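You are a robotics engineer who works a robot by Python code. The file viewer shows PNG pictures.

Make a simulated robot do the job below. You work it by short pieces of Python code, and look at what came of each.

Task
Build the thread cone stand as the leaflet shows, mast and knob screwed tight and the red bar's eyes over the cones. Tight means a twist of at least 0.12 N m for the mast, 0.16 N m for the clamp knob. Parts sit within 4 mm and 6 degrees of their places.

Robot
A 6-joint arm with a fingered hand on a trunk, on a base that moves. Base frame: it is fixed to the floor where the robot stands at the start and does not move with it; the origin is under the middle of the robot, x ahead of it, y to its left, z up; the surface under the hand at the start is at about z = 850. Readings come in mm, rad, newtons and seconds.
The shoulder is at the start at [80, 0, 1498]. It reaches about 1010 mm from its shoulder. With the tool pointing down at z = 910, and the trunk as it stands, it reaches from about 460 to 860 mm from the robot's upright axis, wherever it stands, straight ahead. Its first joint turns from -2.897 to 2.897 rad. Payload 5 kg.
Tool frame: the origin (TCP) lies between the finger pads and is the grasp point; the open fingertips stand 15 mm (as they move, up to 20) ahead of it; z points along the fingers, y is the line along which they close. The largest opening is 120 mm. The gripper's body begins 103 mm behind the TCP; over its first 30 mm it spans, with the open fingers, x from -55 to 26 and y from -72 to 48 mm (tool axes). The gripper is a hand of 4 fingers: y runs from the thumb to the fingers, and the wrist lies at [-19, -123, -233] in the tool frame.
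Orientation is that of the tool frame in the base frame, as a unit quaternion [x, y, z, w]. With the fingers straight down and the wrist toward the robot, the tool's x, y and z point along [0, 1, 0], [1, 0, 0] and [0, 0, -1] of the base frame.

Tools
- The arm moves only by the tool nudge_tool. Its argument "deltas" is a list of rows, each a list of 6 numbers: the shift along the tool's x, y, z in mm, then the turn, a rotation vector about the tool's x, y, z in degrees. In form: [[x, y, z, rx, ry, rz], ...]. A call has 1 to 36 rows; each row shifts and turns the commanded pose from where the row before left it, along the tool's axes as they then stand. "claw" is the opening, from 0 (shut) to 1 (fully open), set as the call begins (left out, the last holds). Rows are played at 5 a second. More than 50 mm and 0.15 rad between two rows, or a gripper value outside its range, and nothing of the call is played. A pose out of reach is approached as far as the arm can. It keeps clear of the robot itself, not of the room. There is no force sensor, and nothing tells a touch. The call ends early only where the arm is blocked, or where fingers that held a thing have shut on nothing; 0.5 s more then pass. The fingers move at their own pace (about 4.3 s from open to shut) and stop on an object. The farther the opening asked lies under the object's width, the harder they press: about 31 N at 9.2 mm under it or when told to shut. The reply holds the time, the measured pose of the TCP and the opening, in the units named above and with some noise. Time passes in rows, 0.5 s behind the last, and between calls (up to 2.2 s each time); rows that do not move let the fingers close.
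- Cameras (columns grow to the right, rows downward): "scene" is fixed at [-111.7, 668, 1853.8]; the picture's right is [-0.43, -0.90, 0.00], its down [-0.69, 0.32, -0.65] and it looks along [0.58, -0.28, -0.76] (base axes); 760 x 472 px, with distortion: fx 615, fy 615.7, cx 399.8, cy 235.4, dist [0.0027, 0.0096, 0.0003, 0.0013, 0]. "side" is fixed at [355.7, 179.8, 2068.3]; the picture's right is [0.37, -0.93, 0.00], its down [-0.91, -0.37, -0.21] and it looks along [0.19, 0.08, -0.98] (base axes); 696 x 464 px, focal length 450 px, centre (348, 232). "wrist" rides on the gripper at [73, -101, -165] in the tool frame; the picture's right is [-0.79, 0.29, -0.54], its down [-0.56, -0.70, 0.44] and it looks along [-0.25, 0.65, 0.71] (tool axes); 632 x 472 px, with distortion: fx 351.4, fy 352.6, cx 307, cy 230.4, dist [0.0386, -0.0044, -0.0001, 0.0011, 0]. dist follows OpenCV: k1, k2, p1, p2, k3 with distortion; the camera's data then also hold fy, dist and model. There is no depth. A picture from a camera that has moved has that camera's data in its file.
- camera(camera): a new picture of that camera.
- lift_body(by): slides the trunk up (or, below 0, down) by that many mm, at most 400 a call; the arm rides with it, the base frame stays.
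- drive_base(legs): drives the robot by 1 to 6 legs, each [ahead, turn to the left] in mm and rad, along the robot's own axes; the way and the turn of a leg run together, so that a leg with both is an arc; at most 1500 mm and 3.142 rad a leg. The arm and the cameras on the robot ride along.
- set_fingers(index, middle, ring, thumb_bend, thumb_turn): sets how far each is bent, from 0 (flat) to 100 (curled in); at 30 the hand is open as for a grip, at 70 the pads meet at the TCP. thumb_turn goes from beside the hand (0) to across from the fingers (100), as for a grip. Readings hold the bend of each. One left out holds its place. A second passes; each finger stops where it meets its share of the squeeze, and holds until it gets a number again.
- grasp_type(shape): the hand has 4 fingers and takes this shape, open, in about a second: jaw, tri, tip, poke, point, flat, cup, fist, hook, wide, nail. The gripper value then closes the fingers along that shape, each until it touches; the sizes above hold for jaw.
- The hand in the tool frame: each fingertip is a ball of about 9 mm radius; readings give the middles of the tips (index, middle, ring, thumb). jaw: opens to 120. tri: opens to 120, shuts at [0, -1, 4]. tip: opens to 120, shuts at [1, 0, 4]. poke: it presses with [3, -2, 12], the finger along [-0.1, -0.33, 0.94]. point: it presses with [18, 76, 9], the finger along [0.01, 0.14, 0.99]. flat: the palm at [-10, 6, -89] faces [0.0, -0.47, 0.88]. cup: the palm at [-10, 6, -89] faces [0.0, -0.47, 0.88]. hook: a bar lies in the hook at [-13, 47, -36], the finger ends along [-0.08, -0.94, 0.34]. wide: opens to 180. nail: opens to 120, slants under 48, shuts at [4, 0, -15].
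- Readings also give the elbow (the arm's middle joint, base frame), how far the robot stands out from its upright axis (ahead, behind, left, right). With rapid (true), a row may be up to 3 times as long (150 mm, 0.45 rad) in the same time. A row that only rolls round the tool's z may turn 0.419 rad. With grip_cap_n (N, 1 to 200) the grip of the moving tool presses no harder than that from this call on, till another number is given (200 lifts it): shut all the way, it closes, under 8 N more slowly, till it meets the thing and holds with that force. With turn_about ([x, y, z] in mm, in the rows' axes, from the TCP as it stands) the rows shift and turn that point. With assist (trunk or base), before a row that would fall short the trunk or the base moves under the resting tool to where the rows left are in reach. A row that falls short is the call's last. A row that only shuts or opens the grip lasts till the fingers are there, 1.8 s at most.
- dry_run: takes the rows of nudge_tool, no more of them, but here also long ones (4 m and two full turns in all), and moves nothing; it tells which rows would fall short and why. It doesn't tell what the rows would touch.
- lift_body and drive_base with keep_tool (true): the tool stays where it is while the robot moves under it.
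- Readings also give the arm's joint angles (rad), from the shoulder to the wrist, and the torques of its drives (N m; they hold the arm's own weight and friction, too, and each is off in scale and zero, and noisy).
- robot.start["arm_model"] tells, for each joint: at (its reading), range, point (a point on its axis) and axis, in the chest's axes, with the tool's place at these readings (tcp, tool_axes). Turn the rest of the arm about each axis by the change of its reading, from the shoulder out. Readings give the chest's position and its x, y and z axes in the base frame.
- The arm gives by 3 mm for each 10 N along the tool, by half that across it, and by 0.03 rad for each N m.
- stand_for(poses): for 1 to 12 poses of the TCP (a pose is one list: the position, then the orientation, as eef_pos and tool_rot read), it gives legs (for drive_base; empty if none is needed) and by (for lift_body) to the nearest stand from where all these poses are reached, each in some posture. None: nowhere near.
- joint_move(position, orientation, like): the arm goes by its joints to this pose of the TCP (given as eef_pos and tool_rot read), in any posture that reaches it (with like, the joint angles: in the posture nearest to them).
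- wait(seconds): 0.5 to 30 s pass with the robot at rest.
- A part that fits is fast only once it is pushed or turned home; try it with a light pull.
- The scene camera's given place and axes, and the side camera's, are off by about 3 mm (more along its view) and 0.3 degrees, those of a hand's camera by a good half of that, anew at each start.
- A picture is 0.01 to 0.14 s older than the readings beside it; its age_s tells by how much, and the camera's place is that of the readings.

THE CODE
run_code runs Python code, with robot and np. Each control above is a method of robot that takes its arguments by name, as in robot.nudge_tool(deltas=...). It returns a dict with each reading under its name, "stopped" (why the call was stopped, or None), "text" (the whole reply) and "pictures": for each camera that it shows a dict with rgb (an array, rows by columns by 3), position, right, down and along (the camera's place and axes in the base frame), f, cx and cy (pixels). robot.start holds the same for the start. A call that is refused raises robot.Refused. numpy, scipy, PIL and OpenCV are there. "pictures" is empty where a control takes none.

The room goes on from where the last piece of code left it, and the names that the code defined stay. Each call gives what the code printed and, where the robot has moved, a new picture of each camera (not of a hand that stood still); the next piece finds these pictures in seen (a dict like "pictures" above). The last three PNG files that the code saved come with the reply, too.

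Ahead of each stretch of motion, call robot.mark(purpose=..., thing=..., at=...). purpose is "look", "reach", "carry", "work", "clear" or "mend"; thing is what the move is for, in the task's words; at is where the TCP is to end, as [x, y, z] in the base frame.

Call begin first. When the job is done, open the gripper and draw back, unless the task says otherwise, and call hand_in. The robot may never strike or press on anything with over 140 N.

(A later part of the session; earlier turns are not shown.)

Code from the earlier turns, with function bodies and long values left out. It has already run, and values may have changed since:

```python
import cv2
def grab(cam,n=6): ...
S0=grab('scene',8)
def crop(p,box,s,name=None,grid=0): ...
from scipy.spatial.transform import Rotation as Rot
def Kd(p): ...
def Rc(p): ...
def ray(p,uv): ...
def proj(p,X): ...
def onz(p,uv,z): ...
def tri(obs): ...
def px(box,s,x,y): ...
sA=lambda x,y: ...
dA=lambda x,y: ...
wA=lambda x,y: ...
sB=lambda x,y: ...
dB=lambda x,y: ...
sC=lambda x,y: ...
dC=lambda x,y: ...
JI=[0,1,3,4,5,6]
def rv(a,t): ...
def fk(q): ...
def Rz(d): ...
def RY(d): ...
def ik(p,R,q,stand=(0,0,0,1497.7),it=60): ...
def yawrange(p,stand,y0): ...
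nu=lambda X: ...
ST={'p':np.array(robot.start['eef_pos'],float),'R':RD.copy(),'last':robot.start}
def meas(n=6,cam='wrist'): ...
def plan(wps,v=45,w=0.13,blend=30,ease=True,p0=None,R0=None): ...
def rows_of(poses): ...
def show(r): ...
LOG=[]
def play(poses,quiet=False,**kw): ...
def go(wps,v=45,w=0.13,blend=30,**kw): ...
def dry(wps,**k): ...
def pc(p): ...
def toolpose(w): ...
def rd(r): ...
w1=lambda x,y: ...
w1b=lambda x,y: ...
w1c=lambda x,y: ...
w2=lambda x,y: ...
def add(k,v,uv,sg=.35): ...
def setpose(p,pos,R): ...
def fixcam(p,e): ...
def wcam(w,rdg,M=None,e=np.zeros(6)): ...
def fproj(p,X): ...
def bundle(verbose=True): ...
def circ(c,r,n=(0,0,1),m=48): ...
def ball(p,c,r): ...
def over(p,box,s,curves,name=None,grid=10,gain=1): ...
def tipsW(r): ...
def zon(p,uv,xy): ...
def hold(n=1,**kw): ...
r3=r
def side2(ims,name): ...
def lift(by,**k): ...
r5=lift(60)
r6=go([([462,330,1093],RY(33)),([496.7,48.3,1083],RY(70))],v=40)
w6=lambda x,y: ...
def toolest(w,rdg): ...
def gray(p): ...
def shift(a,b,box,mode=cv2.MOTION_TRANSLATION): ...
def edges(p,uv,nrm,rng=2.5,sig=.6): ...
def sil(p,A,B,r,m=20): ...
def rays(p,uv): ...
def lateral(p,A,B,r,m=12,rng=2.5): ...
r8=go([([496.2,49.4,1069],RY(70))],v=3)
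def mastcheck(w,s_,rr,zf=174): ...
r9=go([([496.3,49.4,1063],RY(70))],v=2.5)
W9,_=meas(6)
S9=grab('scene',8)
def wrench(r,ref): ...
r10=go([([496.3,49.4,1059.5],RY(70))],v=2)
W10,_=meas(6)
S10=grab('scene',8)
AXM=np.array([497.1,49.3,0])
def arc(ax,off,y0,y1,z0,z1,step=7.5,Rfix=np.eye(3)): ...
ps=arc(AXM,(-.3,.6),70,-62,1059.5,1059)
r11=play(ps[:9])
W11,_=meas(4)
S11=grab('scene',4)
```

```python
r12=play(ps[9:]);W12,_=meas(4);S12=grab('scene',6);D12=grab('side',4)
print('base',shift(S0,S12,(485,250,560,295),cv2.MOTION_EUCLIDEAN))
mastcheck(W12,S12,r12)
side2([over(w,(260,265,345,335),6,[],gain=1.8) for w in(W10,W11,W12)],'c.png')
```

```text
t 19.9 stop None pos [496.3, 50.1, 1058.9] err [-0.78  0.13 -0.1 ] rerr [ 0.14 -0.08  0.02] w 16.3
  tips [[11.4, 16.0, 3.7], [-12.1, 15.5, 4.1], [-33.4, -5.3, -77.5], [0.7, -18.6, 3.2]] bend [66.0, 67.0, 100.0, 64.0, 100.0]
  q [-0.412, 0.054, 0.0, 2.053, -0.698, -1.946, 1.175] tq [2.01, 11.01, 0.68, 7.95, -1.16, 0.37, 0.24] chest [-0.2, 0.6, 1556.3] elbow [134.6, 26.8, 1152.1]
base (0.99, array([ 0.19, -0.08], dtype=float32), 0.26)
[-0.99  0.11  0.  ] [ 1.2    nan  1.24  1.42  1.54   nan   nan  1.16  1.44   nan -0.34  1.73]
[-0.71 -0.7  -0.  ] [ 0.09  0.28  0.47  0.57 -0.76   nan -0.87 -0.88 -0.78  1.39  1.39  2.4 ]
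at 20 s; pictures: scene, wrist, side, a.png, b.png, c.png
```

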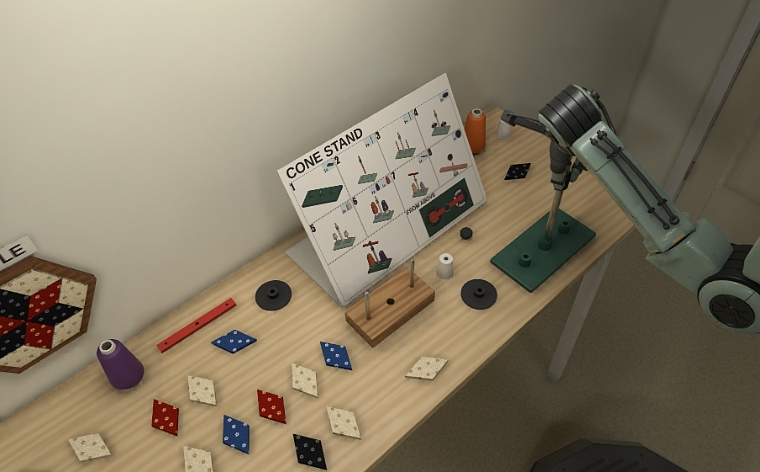

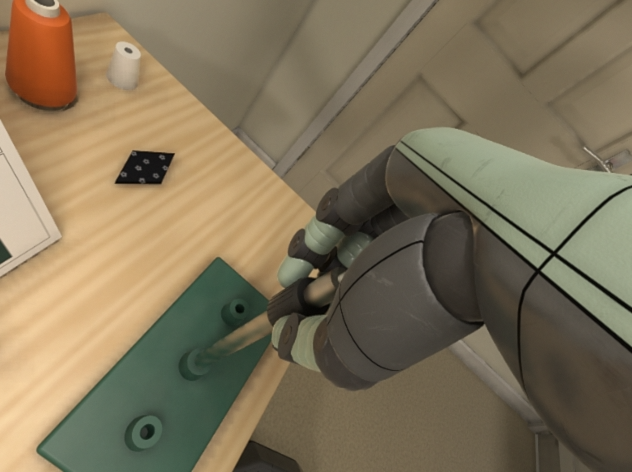

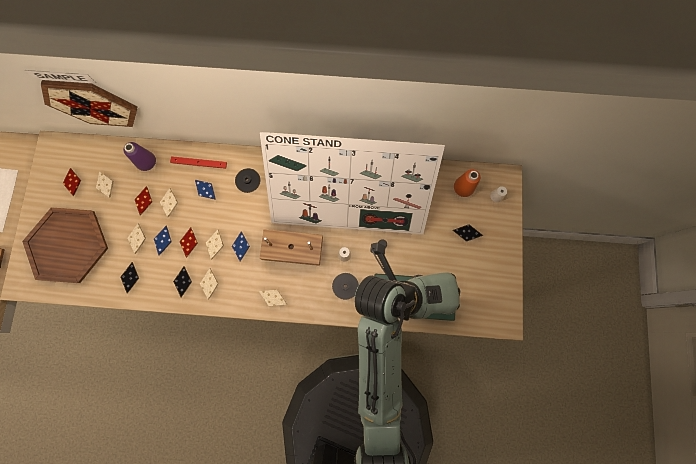

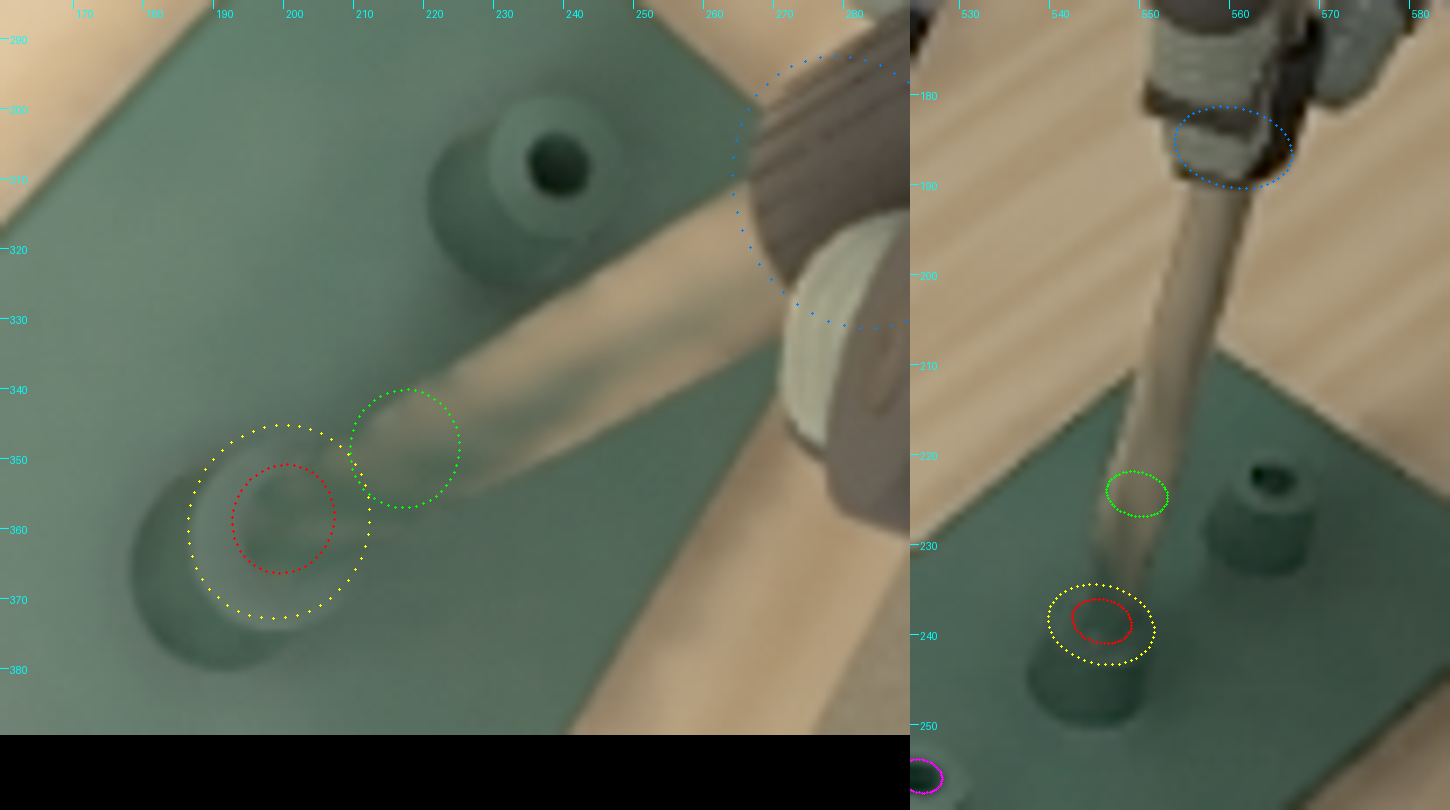

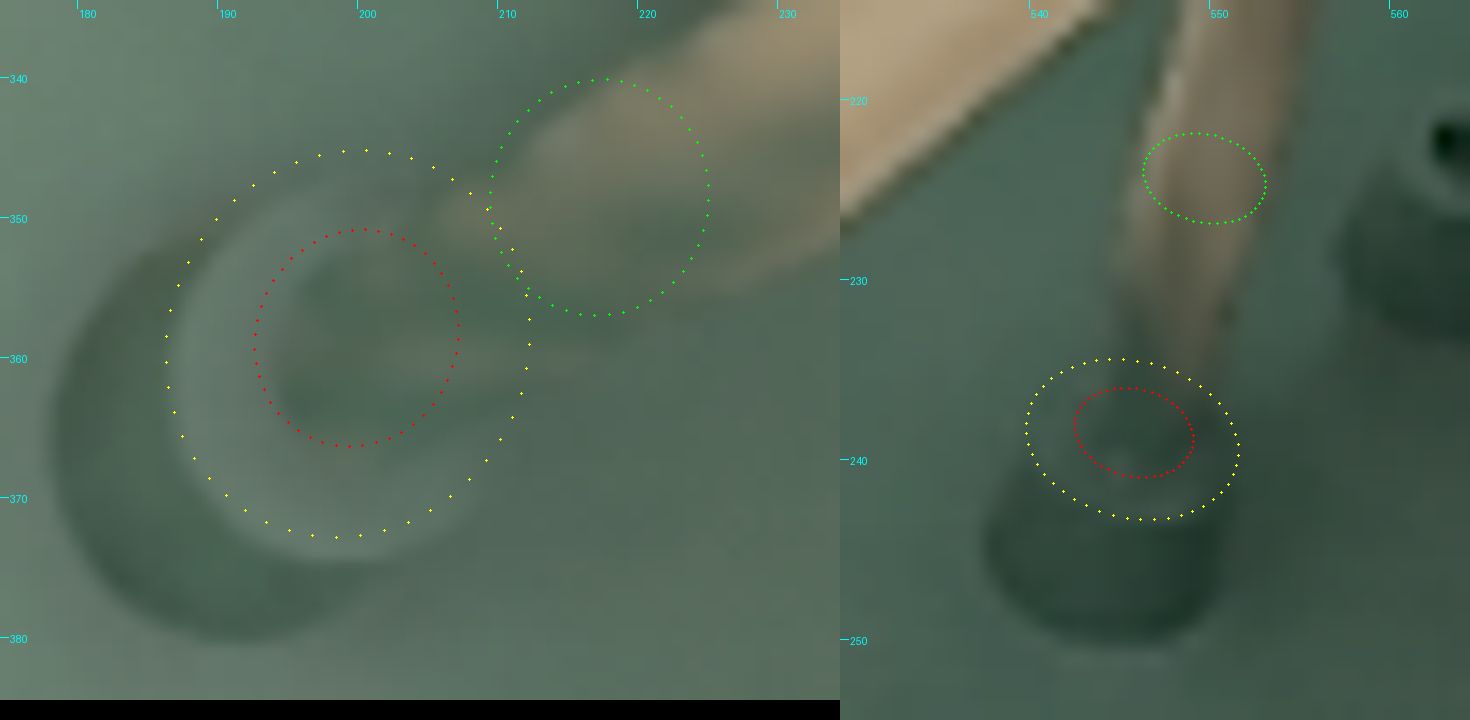

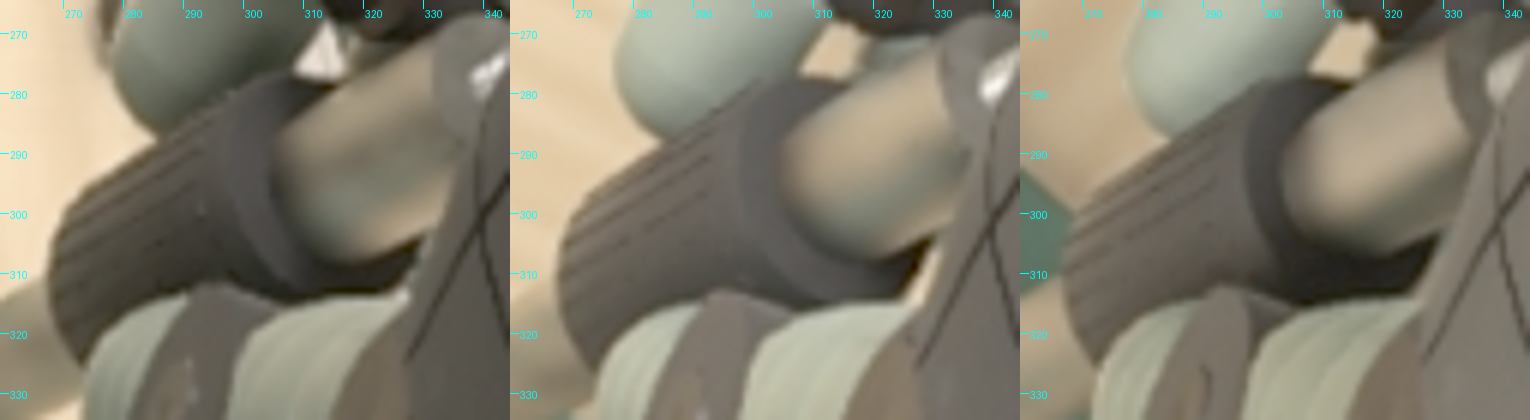

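```python
def yaw(): 
    y=ST['R'][:,1];return float(np.degrees(np.arctan2(y[1],y[0])))
def roll(y1,step=21):
    y0=yaw();n=int(np.ceil(abs(y1-y0)/step))+1
    wt=np.ones(n);wt[0]=wt[-1]=.5;s=np.cumsum(wt)/wt.sum()
    return [RY(y0+(y1-y0)*t) for t in s]
def rows_of(poses):
    p,R=ST['p'],ST['R'];rows=[]
    for a,b in poses:
        rows.append([round(float(x),5)+0. for x in np.r_[R.T@(a-p),np.degrees(Rot.from_matrix(R.T@b).as_rotvec())]]);p,R=a,b
    return rows
pn=np.array([497.2,49.8,1060.5])
ps=[(pn,ST['R'])]*4+[(pn,R_) for R_ in roll(78)]
print(robot.dry_run(deltas=rows_of(ps))['text'])
r13=play(ps,claw=0.28);W13,_=meas(4);S13=grab('scene',6)
print('base',shift(S0,S13,(485,250,560,295),cv2.MOTION_EUCLIDEAN))
mastcheck(W13,S13,r13)
side2([over(w,(260,265,345,335),6,[],gain=1.8) for w in(W10,W12,W13)],'c.png')
```

```text
every row is in reach
fingertips at the last pose, as now bent (base frame): [[489.0, 68.0, 1056.0], [512.0, 62.0, 1056.0], [528.0, 38.0, 1138.0], [493.0, 32.0, 1057.0]]
t 23.2 stop None pos [496.8, 48.8, 1059.9] err [-0.4 -1.  -0.6] rerr [-0.13 -0.1  -0.06] w 31.4
  tips [[10.8, 25.5, 5.6], [-12.0, 24.9, 5.1], [-32.8, -7.9, -66.3], [-0.4, -27.5, 4.1]] bend [59.0, 59.0, 95.0, 60.0, 100.0]
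  q [0.182, 0.155, 0.0, 1.925, 0.703, -1.953, -1.227] tq [-0.21, 14.9, 0.58, 8.91, 1.39, 0.49, 0.32] chest [0.1, 0.2, 1556.3] elbow [181.0, -17.4, 1161.9]
base (0.998, array([ 0.05, -0.05], dtype=float32), 0.1)
[ 0.67 -0.74  0.  ] [-1.09 -0.96 -1.   -1.1    nan -1.17 -1.2  -1.08 -1.27 -1.05 -1.12 -1.1 ]
[-0.71 -0.7  -0.  ] [ 0.    0.19  0.38  0.57  0.19   nan -0.97 -0.58 -0.78 -0.89 -0.89  1.1 ]
at 23 s; pictures: scene, wrist, side, a.png, b.png, c.png
```

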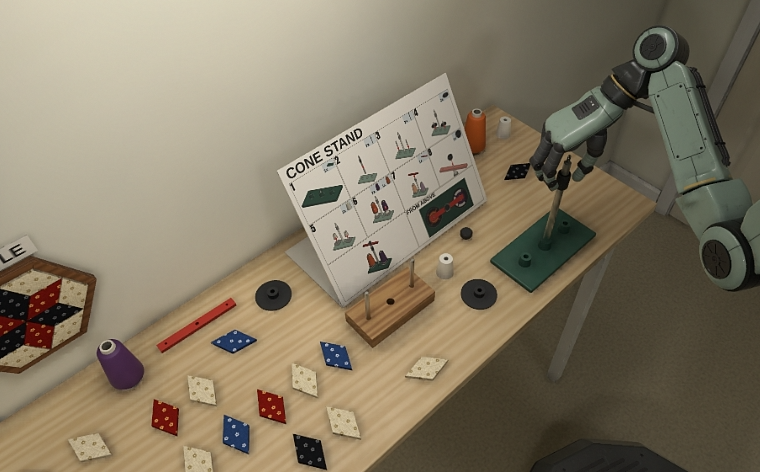

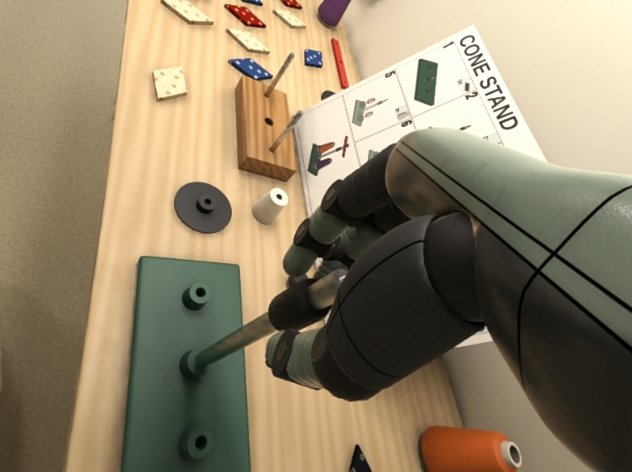

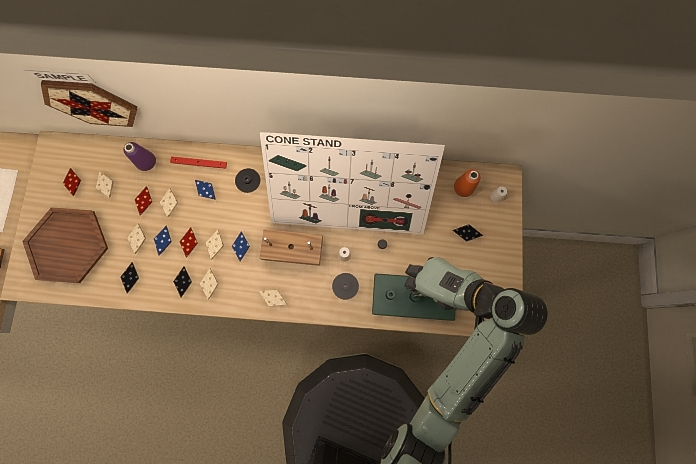

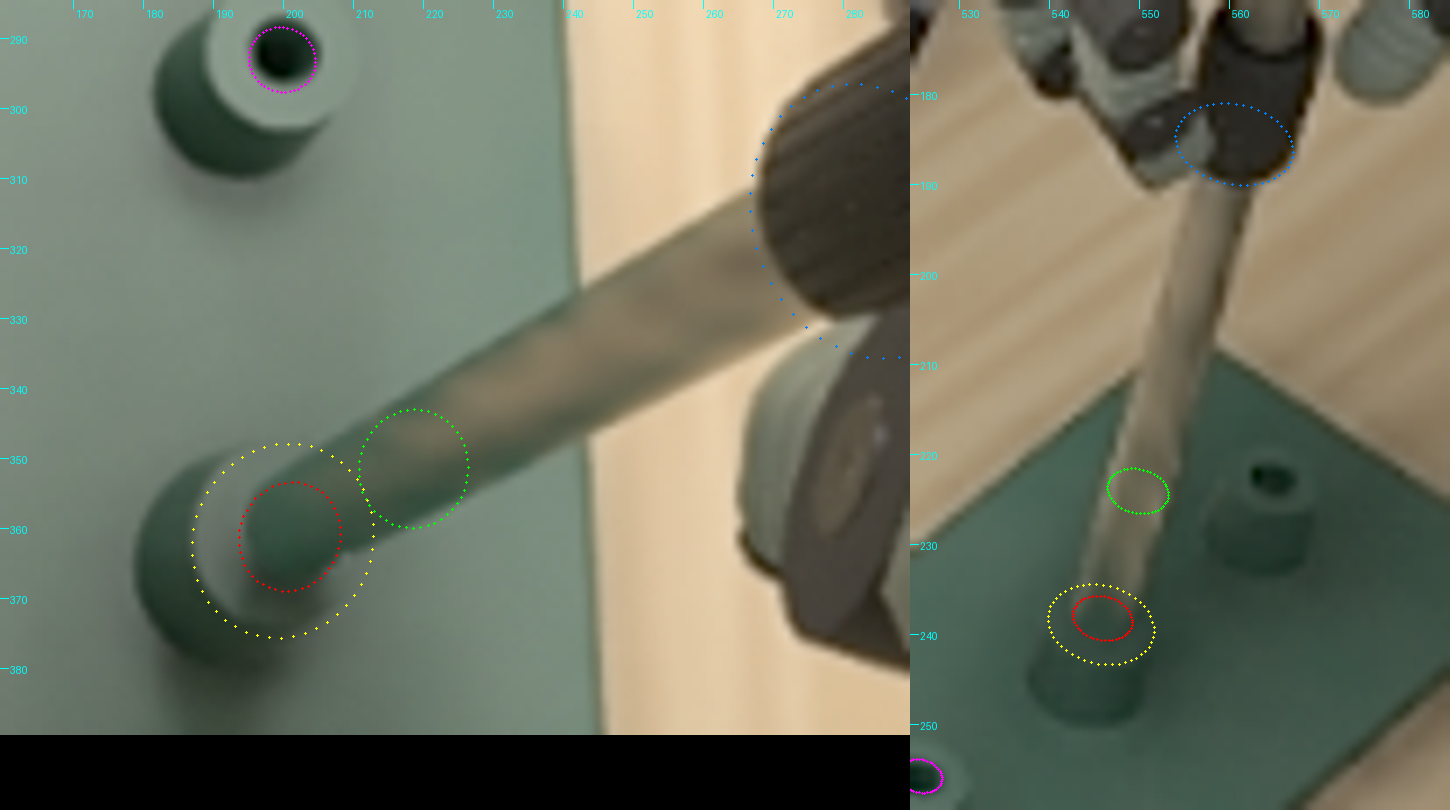

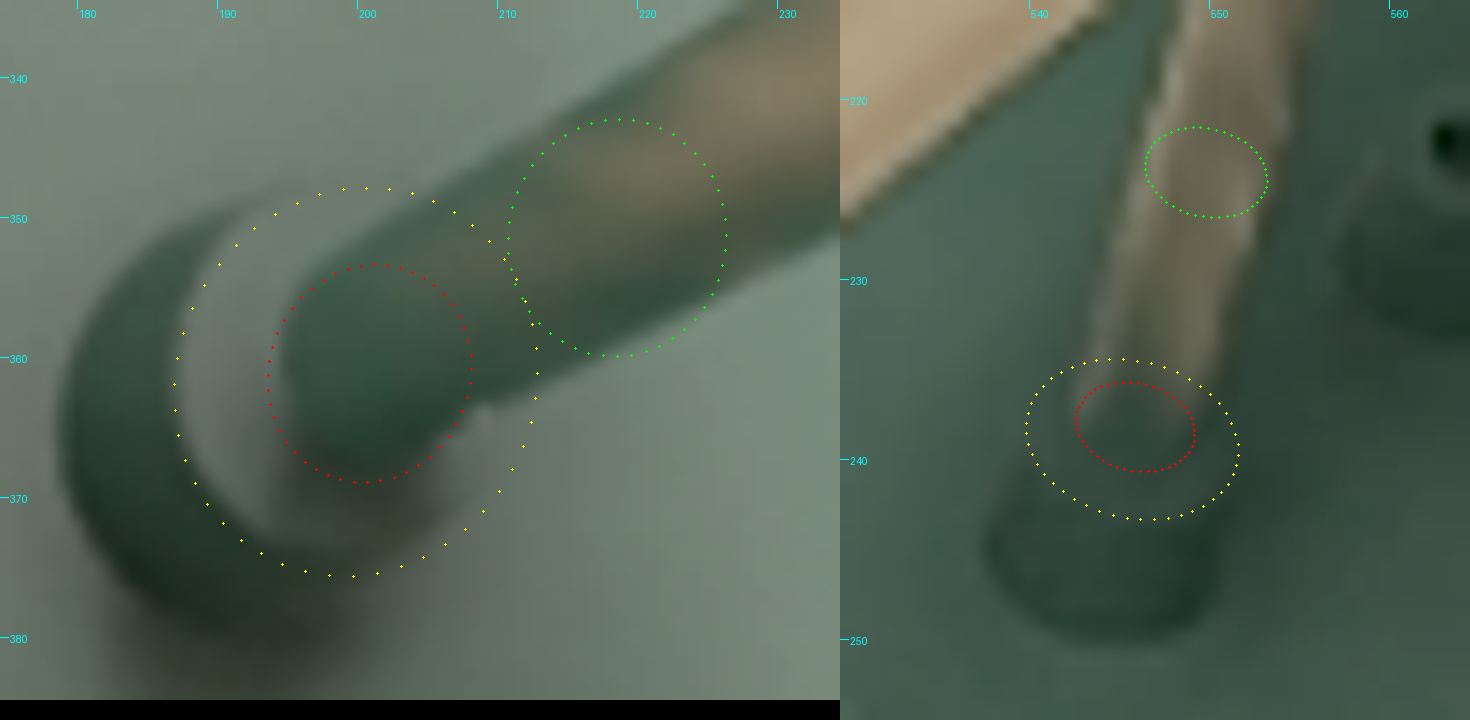

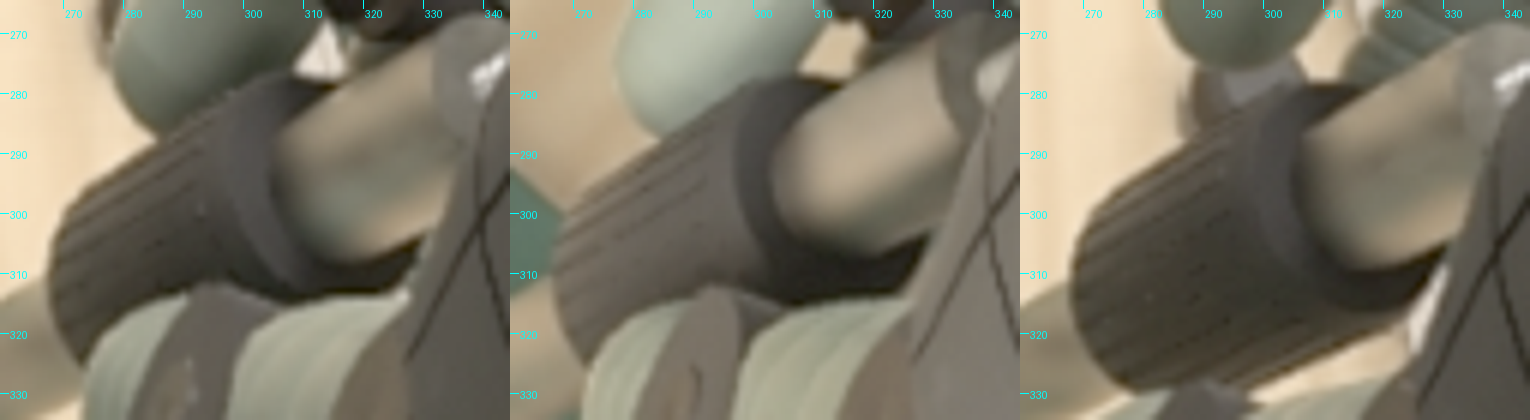

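```python
AXM=np.array([497.3,49.9,0])
def stroke(ax,z0,z1,y0=78,y1=-64,cap=15,off=(0,0)):
    ra=hold(1,claw=0,grip_cap_n=cap);Wa,_=meas(4)
    rb=play(arc(ax,off,y0,y1,z0,z1,step=8));Wb,_=meas(4);Sb=grab('scene',4)
    print('base',shift(S0,Sb,(485,250,560,295),cv2.MOTION_EUCLIDEAN))
    return ra,rb,Wa,Wb,Sb
K2=stroke(AXM,1060.5,1059.3)
side2([over(w,(260,265,345,335),6,[],gain=1.8) for w in(W13,K2[2],K2[3])],'c.png')
```

```text
t 24.7 stop None pos [498.0, 49.4, 1059.8] err [ 0.8 -0.4 -0.7] rerr [-0.11  0.01 -0.29] w 17.1
  tips [[11.3, 16.6, 5.2], [-11.0, 15.6, 4.5], [-33.7, -8.4, -70.5], [0.5, -18.1, 2.9]] bend [65.0, 65.0, 98.0, 64.0, 100.0]
  q [0.182, 0.155, 0.0, 1.923, 0.703, -1.951, -1.225] tq [-0.06, 14.56, 0.63, 9.5, 1.7, 0.35, 0.35] chest [-0.1, 0.2, 1558.6] elbow [180.7, -19.9, 1162.4]
t 29.0 stop None pos [496.3, 51.2, 1058.1] err [-1.   1.3 -1.2] rerr [ 0.16 -0.2   0.13] w 16.2
  tips [[10.9, 15.8, 4.6], [-12.6, 16.4, 4.2], [-32.4, -4.8, -78.8], [-0.9, -17.8, 2.6]] bend [66.0, 66.0, 100.0, 64.0, 100.0]
  q [-0.415, 0.061, 0.0, 2.04, -0.707, -1.96, 1.206] tq [1.26, 12.07, 0.68, 9.81, -1.78, 0.58, 0.32] chest [-0.9, 1.2, 1558.0] elbow [138.1, 29.6, 1150.7]
base (0.986, array([ 0.23, -0.11], dtype=float32), 0.3)
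at 29 s; pictures: scene, wrist, side, c.png
```

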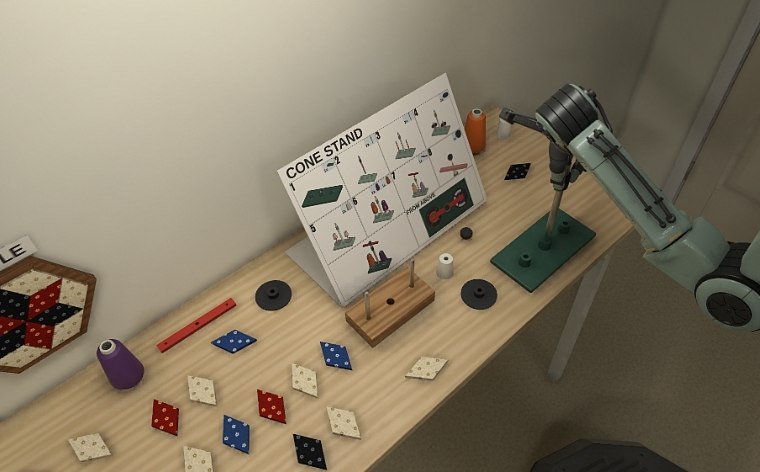

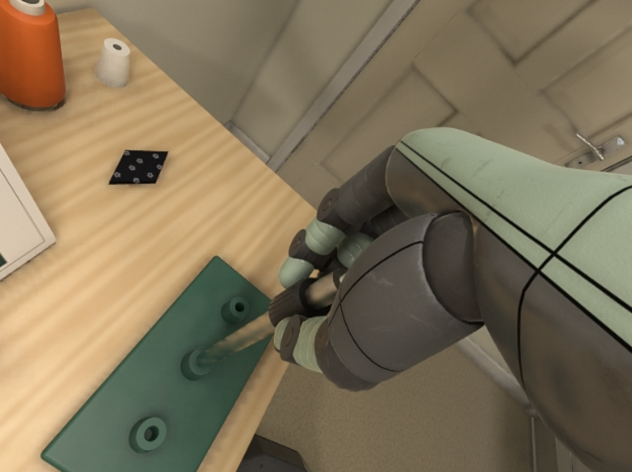

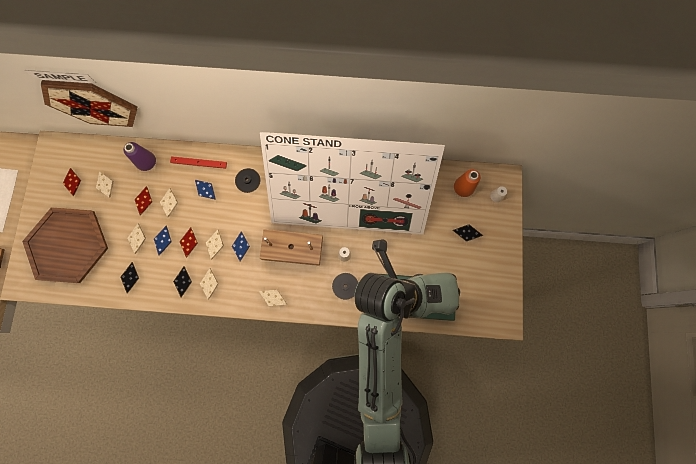

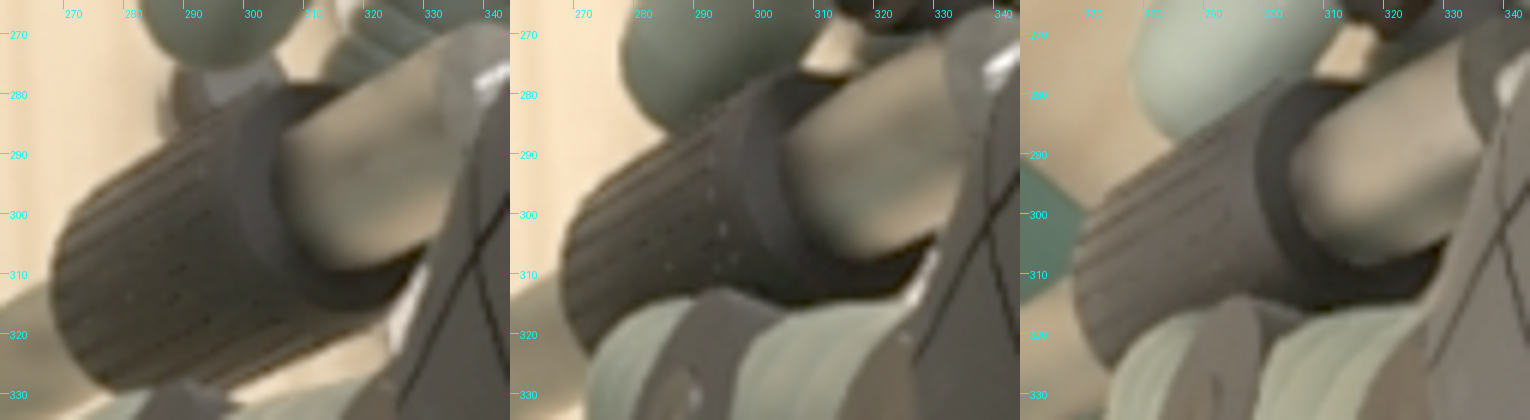

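```python
def back(pn,y1=78,claw=.28,n=3):
    pn=np.array(pn,float)
    r=play([(pn,ST['R'])]*n+[(pn,R_) for R_ in roll(y1)],claw=claw);W,_=meas(4);S=grab('scene',8)
    return r,W,S
B3=back([497.3,49.9,1060])
print('sleeve drop',shift(S13,B3[2],(558,168,572,196)),'base',shift(S13,B3[2],(485,250,560,295),cv2.MOTION_EUCLIDEAN))
K3=stroke(AXM,1060,1058.8)
side2([over(w,(260,265,345,335),6,[],gain=1.8) for w in(B3[1],K3[2],K3[3])],'c.png')
side2([over(w,(530,150,585,255),8,[],gain=1.8) for w in(S10,S13,B3[2])],'b.png')
```

```text
t 33.0 stop None pos [496.7, 50.7, 1059.3] err [-0.6  0.8 -0.7] rerr [ 0.33 -0.15 -0.06] w 34.6
  tips [[11.0, 26.0, 4.5], [-12.2, 24.6, 4.1], [-32.8, -8.8, -65.8], [-0.3, -27.1, 3.3]] bend [59.0, 59.0, 95.0, 58.0, 100.0]
  q [0.182, 0.155, 0.0, 1.922, 0.709, -1.95, -1.229] tq [0.43, 14.54, 0.57, 8.9, 1.45, 0.37, 0.32] chest [-0.0, 0.1, 1557.2] elbow [178.2, -20.6, 1160.1]
sleeve drop (0.994, array([-0.09,  0.14], dtype=float32), 0.0) base (1.0, array([-0.01, -0.03], dtype=float32), -0.0)
t 34.7 stop None pos [497.0, 50.6, 1059.4] err [-0.3  0.7 -0.6] rerr [ 0.35  0.08 -0.17] w 14.8
  tips [[11.6, 15.2, 4.8], [-10.9, 14.3, 4.0], [-33.3, -7.6, -71.0], [-0.4, -18.9, 3.1]] bend [66.0, 66.0, 98.0, 64.0, 100.0]
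  q [0.182, 0.155, 0.0, 1.922, 0.709, -1.95, -1.223] tq [0.05, 14.49, 0.63, 9.07, 1.44, 0.2, 0.3] chest [0.3, 0.1, 1557.2] elbow [179.4, -16.8, 1162.9]
t 38.9 stop None pos [496.3, 50.5, 1059.2] err [-1.   0.6  0.4] rerr [ 0.16 -0.2  -0.12] w 14.9
  tips [[10.8, 15.1, 4.9], [-11.8, 14.6, 4.7], [-32.6, -4.9, -78.6], [-0.4, -18.9, 3.1]] bend [66.0, 67.0, 100.0, 64.0, 100.0]
  q [-0.414, 0.061, 0.0, 2.039, -0.705, -1.962, 1.206] tq [1.08, 10.57, 0.69, 7.93, -0.87, -0.07, 0.24] chest [0.3, 0.1, 1557.2] elbow [140.2, 28.6, 1153.9]
base (0.988, array([ 0.21, -0.09], dtype=float32), 0.25)
at 39 s; pictures: scene, wrist, side, c.png, b.png
```

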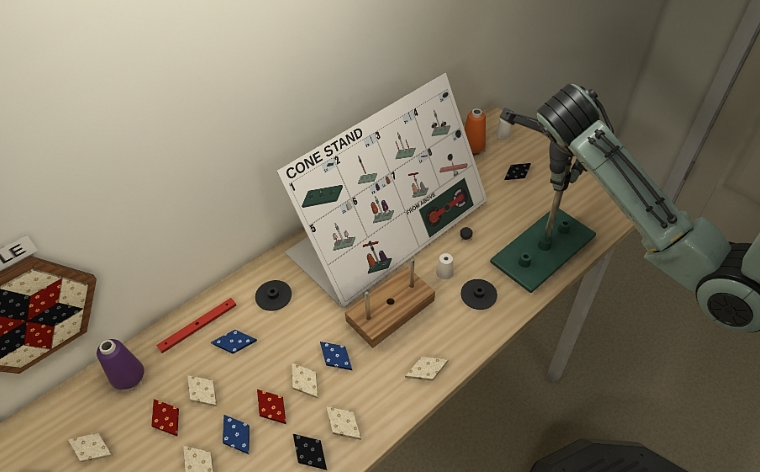

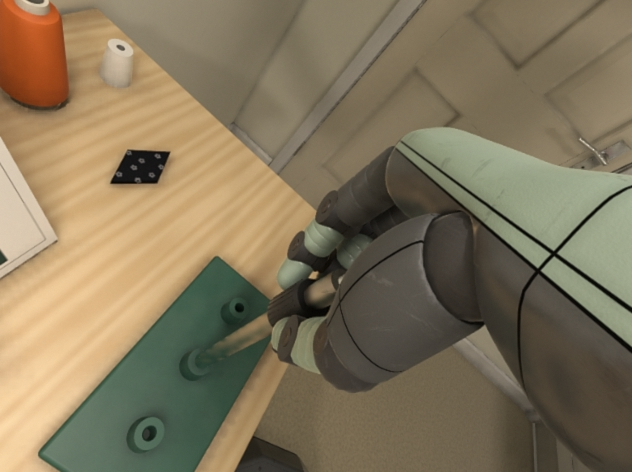

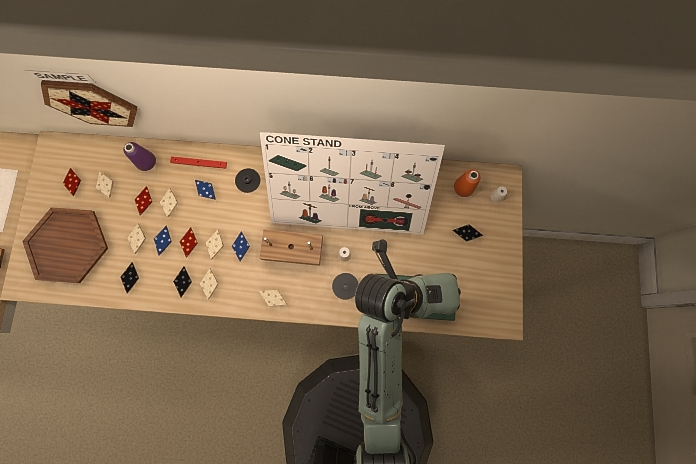

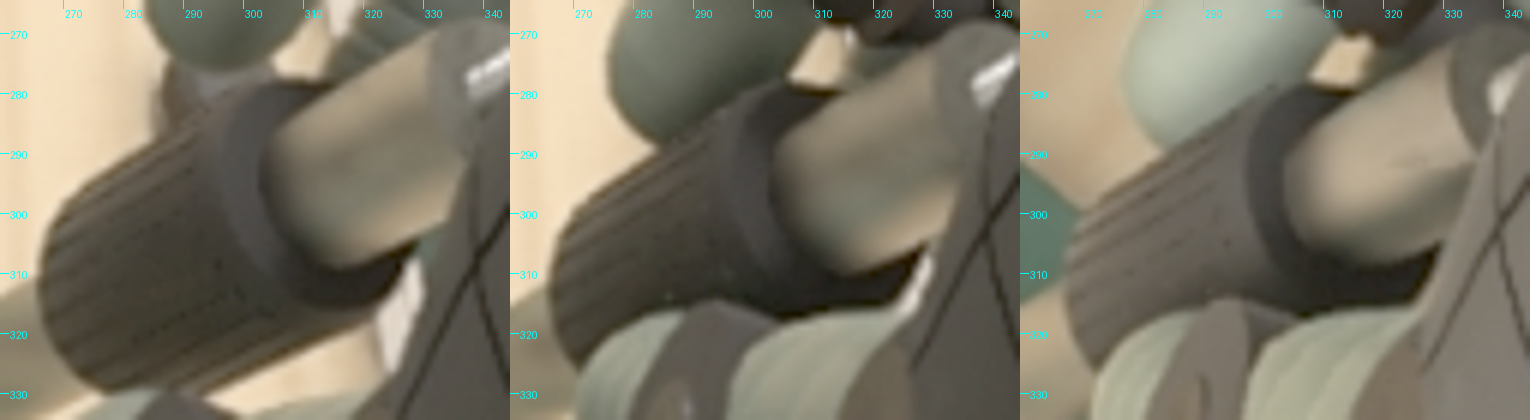

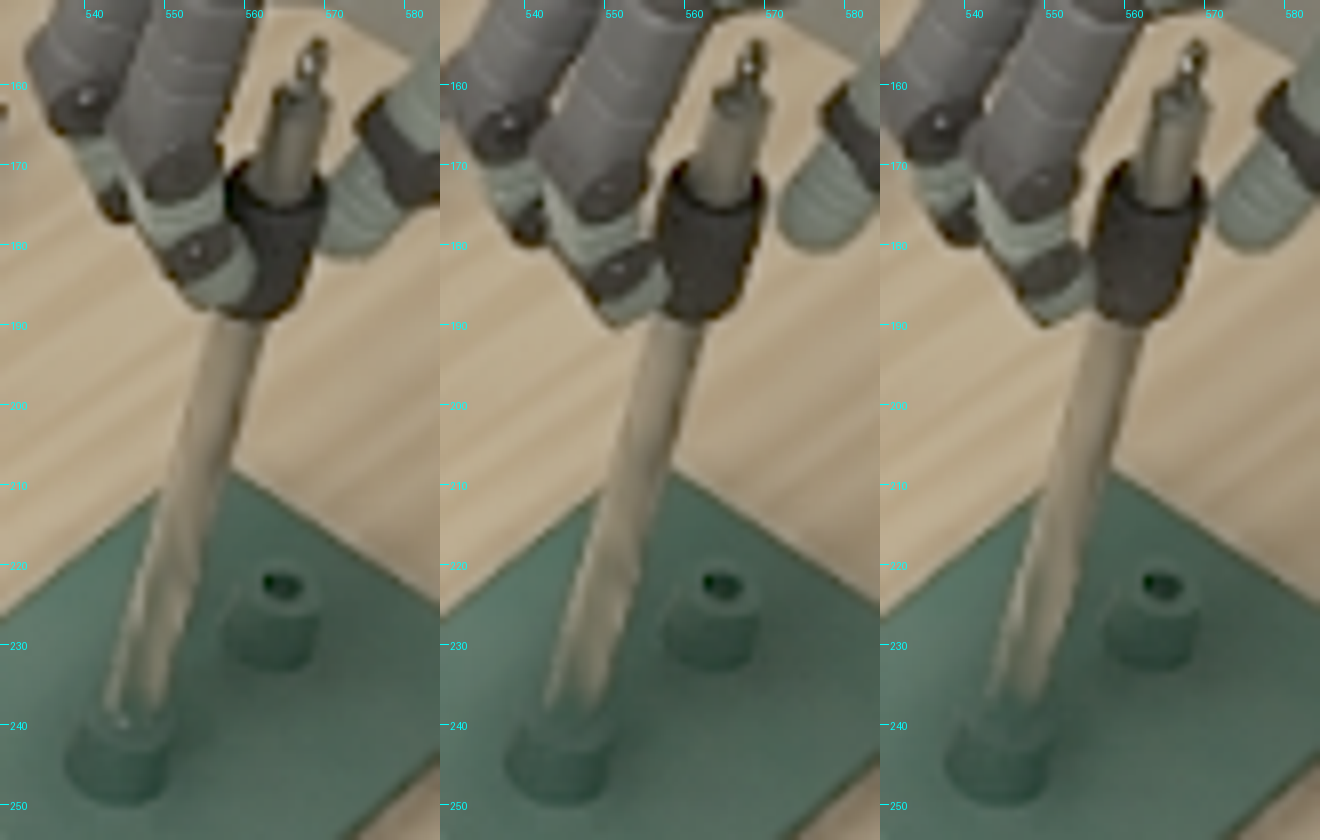

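```python
B4=back([497.3,49.7,1059.5])
print('sleeve drop',shift(S13,B4[2],(558,168,572,196)),shift(S13,B4[2],(561,151,573,177)),'base',shift(S13,B4[2],(485,250,560,295),cv2.MOTION_EUCLIDEAN))
K4=stroke(AXM,1059.5,1058.9)
side2([over(w,(260,265,345,335),6,[],gain=1.8) for w in(B4[1],K4[2],K4[3])],'c.png')
```

```text
t 42.9 stop None pos [497.9, 48.9, 1057.3] err [ 0.6 -0.8 -2.2] rerr [ 0.2  -0.25  0.18] w 34.4
  tips [[10.2, 25.7, 5.2], [-11.8, 26.1, 4.0], [-32.5, -8.6, -66.3], [0.1, -27.2, 2.9]] bend [58.0, 59.0, 95.0, 59.0, 100.0]
  q [0.182, 0.154, 0.0, 1.918, 0.709, -1.944, -1.236] tq [-0.21, 14.95, 0.65, 8.85, 1.4, 0.32, 0.29] chest [0.1, 0.1, 1557.2] elbow [177.7, -16.8, 1163.7]
sleeve drop (0.979, array([-0.13,  0.36], dtype=float32), 0.0) (0.967, array([-0.04, -0.01], dtype=float32), 0.0) base (1.0, array([-0.  , -0.03], dtype=float32), 0.0)
t 44.6 stop None pos [498.4, 49.5, 1057.8] err [ 1.1 -0.2 -1.7] rerr [ 0.23 -0.02 -0.29] w 16.3
  tips [[11.3, 15.6, 4.8], [-11.7, 15.3, 3.9], [-32.4, -7.7, -71.1], [-0.1, -18.7, 2.7]] bend [65.0, 66.0, 98.0, 64.0, 100.0]
  q [0.182, 0.154, 0.0, 1.918, 0.707, -1.944, -1.23] tq [-0.36, 14.45, 0.63, 9.4, 1.74, 0.36, 0.34] chest [0.3, -0.2, 1557.2] elbow [177.7, -16.8, 1163.7]
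t 48.9 stop None pos [496.7, 50.6, 1059.5] err [-0.6  0.7  0.6] rerr [ 0.   0.  -0.1] w 14.7
  tips [[11.3, 15.6, 4.8], [-11.7, 15.3, 3.9], [-32.5, -5.6, -78.5], [-1.5, -17.9, 3.4]] bend [66.0, 66.0, 100.0, 65.0, 100.0]
  q [-0.415, 0.063, 0.0, 2.033, -0.709, -1.962, 1.211] tq [0.1, 14.7, 0.72, 10.22, -1.3, 1.11, 0.42] chest [0.2, 0.2, 1557.2] elbow [136.1, 25.6, 1155.5]
base (0.985, array([ 0.24, -0.11], dtype=float32), 0.3)
at 49 s; pictures: scene, wrist, side, c.png
```

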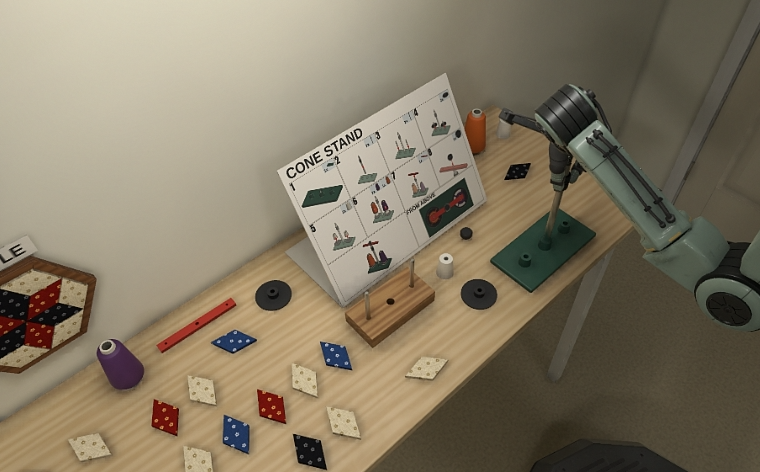

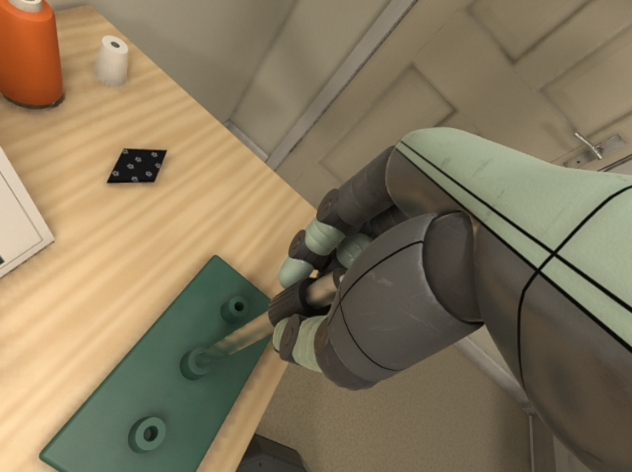

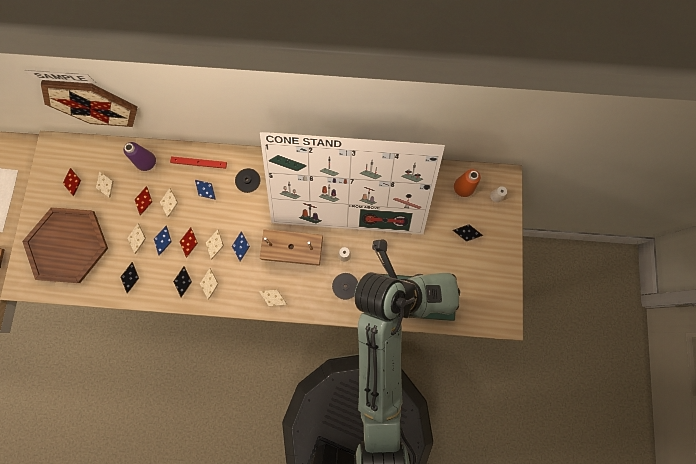

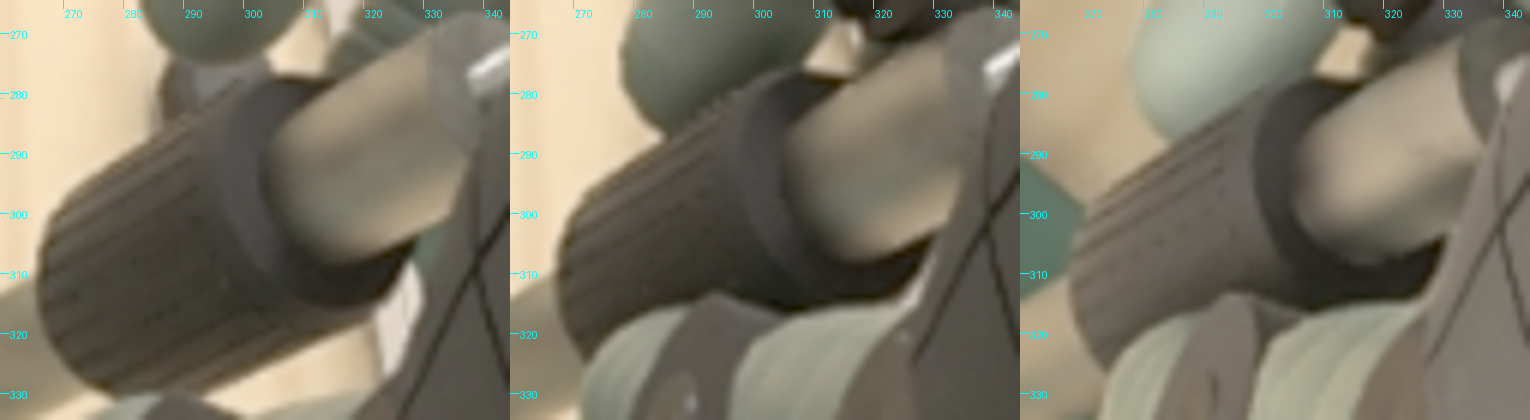

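```python
def greg(q):
    t,Rr,pts,axs=fk(np.array(q));z=np.array([0,0,1.])
    # columns: torque needed for unit weights at several points
    sh,el,wr=pts[1],pts[2],pts[4]
    P=[(el,2),(wr,4),((el+wr)/2+50*np.cross(axs[2],axs[3]),3),(t,6),(t+100*Rr[:,0],6),(t-100*Rr[:,1],6),(t-100*Rr[:,2],6)]
    A=np.zeros((6,len(P)))
    for c,(X,nj) in enumerate(P):
        for j in range(nj): A[j,c]=np.cross(axs[j],(X-pts[j])/1000)@z
    return np.hstack([A,np.eye(6)])
FREE=[robot.start,LOG[0][2],LOG[1][2],r3,r13,B3[0],B4[0]]
SGT=np.array([.3,.3,.2,.06,.06,.025])
def gfit():
    global GW
    A=np.vstack([greg(r['joint angles'])/SGT[:,None] for r in FREE]);b=np.concatenate([np.array(r['joint torques'])[JI]/SGT for r in FREE])
    lam=np.r_[[.02]*7,[3]*6]
    GW=np.linalg.lstsq(np.vstack([A,np.diag(lam)]),np.r_[b,np.zeros(13)],rcond=None)[0]
    return ((A@GW-b).reshape(-1,6)*SGT).std(0)
print(gfit(),GW)
def ext(r):
    """force and moment that the room puts on the tool (base axes if heading 0)"""
    q=np.array(r['joint angles']);t,Rr,pts,axs=fk(q)
    d=np.array(r['joint torques'])[JI]-greg(q)@GW
    J=np.vstack([np.cross(axs,(t-pts)/1000).T,axs.T])
    A=-J.T/SGT[:,None];lam=np.r_[[.03]*3,8,8,1]
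    w=np.linalg.lstsq(np.vstack([A,np.diag(lam)]),np.r_[d/SGT,np.zeros(6)],rcond=None)[0]
    Rb=np.array(r['chest axes']).T
    return np.r_[Rb@w[:3],Rb@w[3:]]
for nm,rr in[('5',r5),('6',r6),('8',r8),('9',r9),('10',r10),('11',r11),('12',r12),('K2a',K2[0]),('K2',K2[1]),('K3a',K3[0]),('K3',K3[1]),('K4a',K4[0]),('K4',K4[1])]: print(nm,ext(rr))
```

```text
[0.3  0.26 0.12 0.03 0.09 0.03] [ 31.1   36.81 -15.31  -6.3    2.35 -13.75  16.87   0.15   0.23  -0.2    0.31   0.15   0.15]
5 [ 0.58  0.16 -1.73  0.09  0.05  0.04]
6 [ 0.22 -0.35 -1.51  0.1  -0.04  0.01]
8 [-0.64 -0.06 -0.78 -0.03 -0.01 -0.05]
9 [-0.1  -0.51  0.27  0.    0.1   0.03]
10 [ 2.13 -1.26  4.56 -0.04  0.08 -0.02]
11 [-0.06  0.02  3.57  0.02  0.25  0.03]
12 [-0.18  3.61  3.54 -0.06 -0.07  0.06]
K2a [ 0.92 -0.59 -1.5   0.01  0.07  0.07]
K2 [ 1.03  3.5  -1.39  0.03  0.15  0.03]
K3a [ 0.83  0.15 -0.6   0.03 -0.01 -0.01]
K3 [ 1.84  1.95  3.25 -0.01 -0.03  0.14]
K4a [ 0.76 -1.09 -1.11  0.03  0.07  0.04]
K4 [-1.03  0.16 -2.85  0.09 -0.    0.11]
at 49 s; pictures: none, as the robot has not moved
```

```python
B5=back([497.3,49.7,1059.0]);FREE.append(B5[0]);gfit()
print('sleeve drop',shift(S13,B5[2],(558,168,572,196)),'base',shift(S13,B5[2],(485,250,560,295),cv2.MOTION_EUCLIDEAN))
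ra=hold(1,claw=0,grip_cap_n=24);Wa,_=meas(4);print(ext(ra))
rb=play(arc(AXM,(0,0),78,54,1059,1058.9,step=6));Wb,_=meas(4);Sb=grab('scene',4);print(ext(rb),'base',shift(S13,Sb,(485,250,560,295),cv2.MOTION_EUCLIDEAN))
side2([over(w,(260,265,345,335),6,[],gain=1.8) for w in(B5[1],Wa,Wb)],'c.png')
```

```text
t 52.9 stop None pos [498.6, 48.1, 1059.2] err [ 1.3 -1.6  0.2] rerr [ 0.1  -0.13  0.29] w 33.4
  tips [[11.4, 25.1, 4.6], [-11.6, 25.8, 5.7], [-33.2, -7.4, -65.5], [-0.2, -26.5, 4.9]] bend [59.0, 59.0, 95.0, 59.0, 100.0]
  q [0.183, 0.157, 0.0, 1.92, 0.71, -1.951, -1.236] tq [0.16, 14.88, 0.72, 8.81, 1.46, 0.31, 0.3] chest [0.1, 0.0, 1557.2] elbow [180.0, -21.1, 1164.0]
sleeve drop (0.995, array([-0.21,  0.54], dtype=float32), 0.0) base (1.0, array([-0.03, -0.01], dtype=float32), -0.03)
t 54.8 stop None pos [499.7, 47.1, 1060.4] err [ 2.4 -2.6  1.4] rerr [ 0.22 -0.14 -0.06] w 15.1
  tips [[12.4, 17.2, 4.3], [-11.3, 14.5, 4.2], [-34.3, -7.2, -73.6], [1.3, -16.9, 3.4]] bend [65.0, 66.0, 100.0, 64.0, 100.0]
  q [0.185, 0.157, 0.0, 1.918, 0.709, -1.95, -1.232] tq [-0.35, 13.48, 0.66, 9.27, 1.77, 0.21, 0.32] chest [1.4, -0.2, 1557.9] elbow [180.0, -21.1, 1164.0]
[ 1.66 -1.37 -0.24  0.    0.17  0.06]
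t 56.1 stop None pos [497.2, 48.7, 1058.6] err [-0.1 -1.2 -0.3] rerr [ 0.18 -0.18 -0.25] w 15.3
  tips [[11.6, 15.4, 4.1], [-11.3, 14.5, 4.2], [-32.4, -5.1, -77.5], [-0.1, -15.9, 3.0]] bend [65.0, 66.0, 100.0, 64.0, 100.0]
  q [0.173, 0.033, 0.0, 2.07, 0.585, -1.744, -0.902] tq [-1.93, 11.01, 0.54, 9.53, 2.05, 0.54, 0.5] chest [1.0, -0.6, 1557.9] elbow [133.7, -9.4, 1154.0]
[ 1.73 -4.05  0.26  0.16  0.13  0.19] base (1.0, array([-0.05,  0.  ], dtype=float32), -0.06)
at 56 s; pictures: scene, wrist, side, c.png
```

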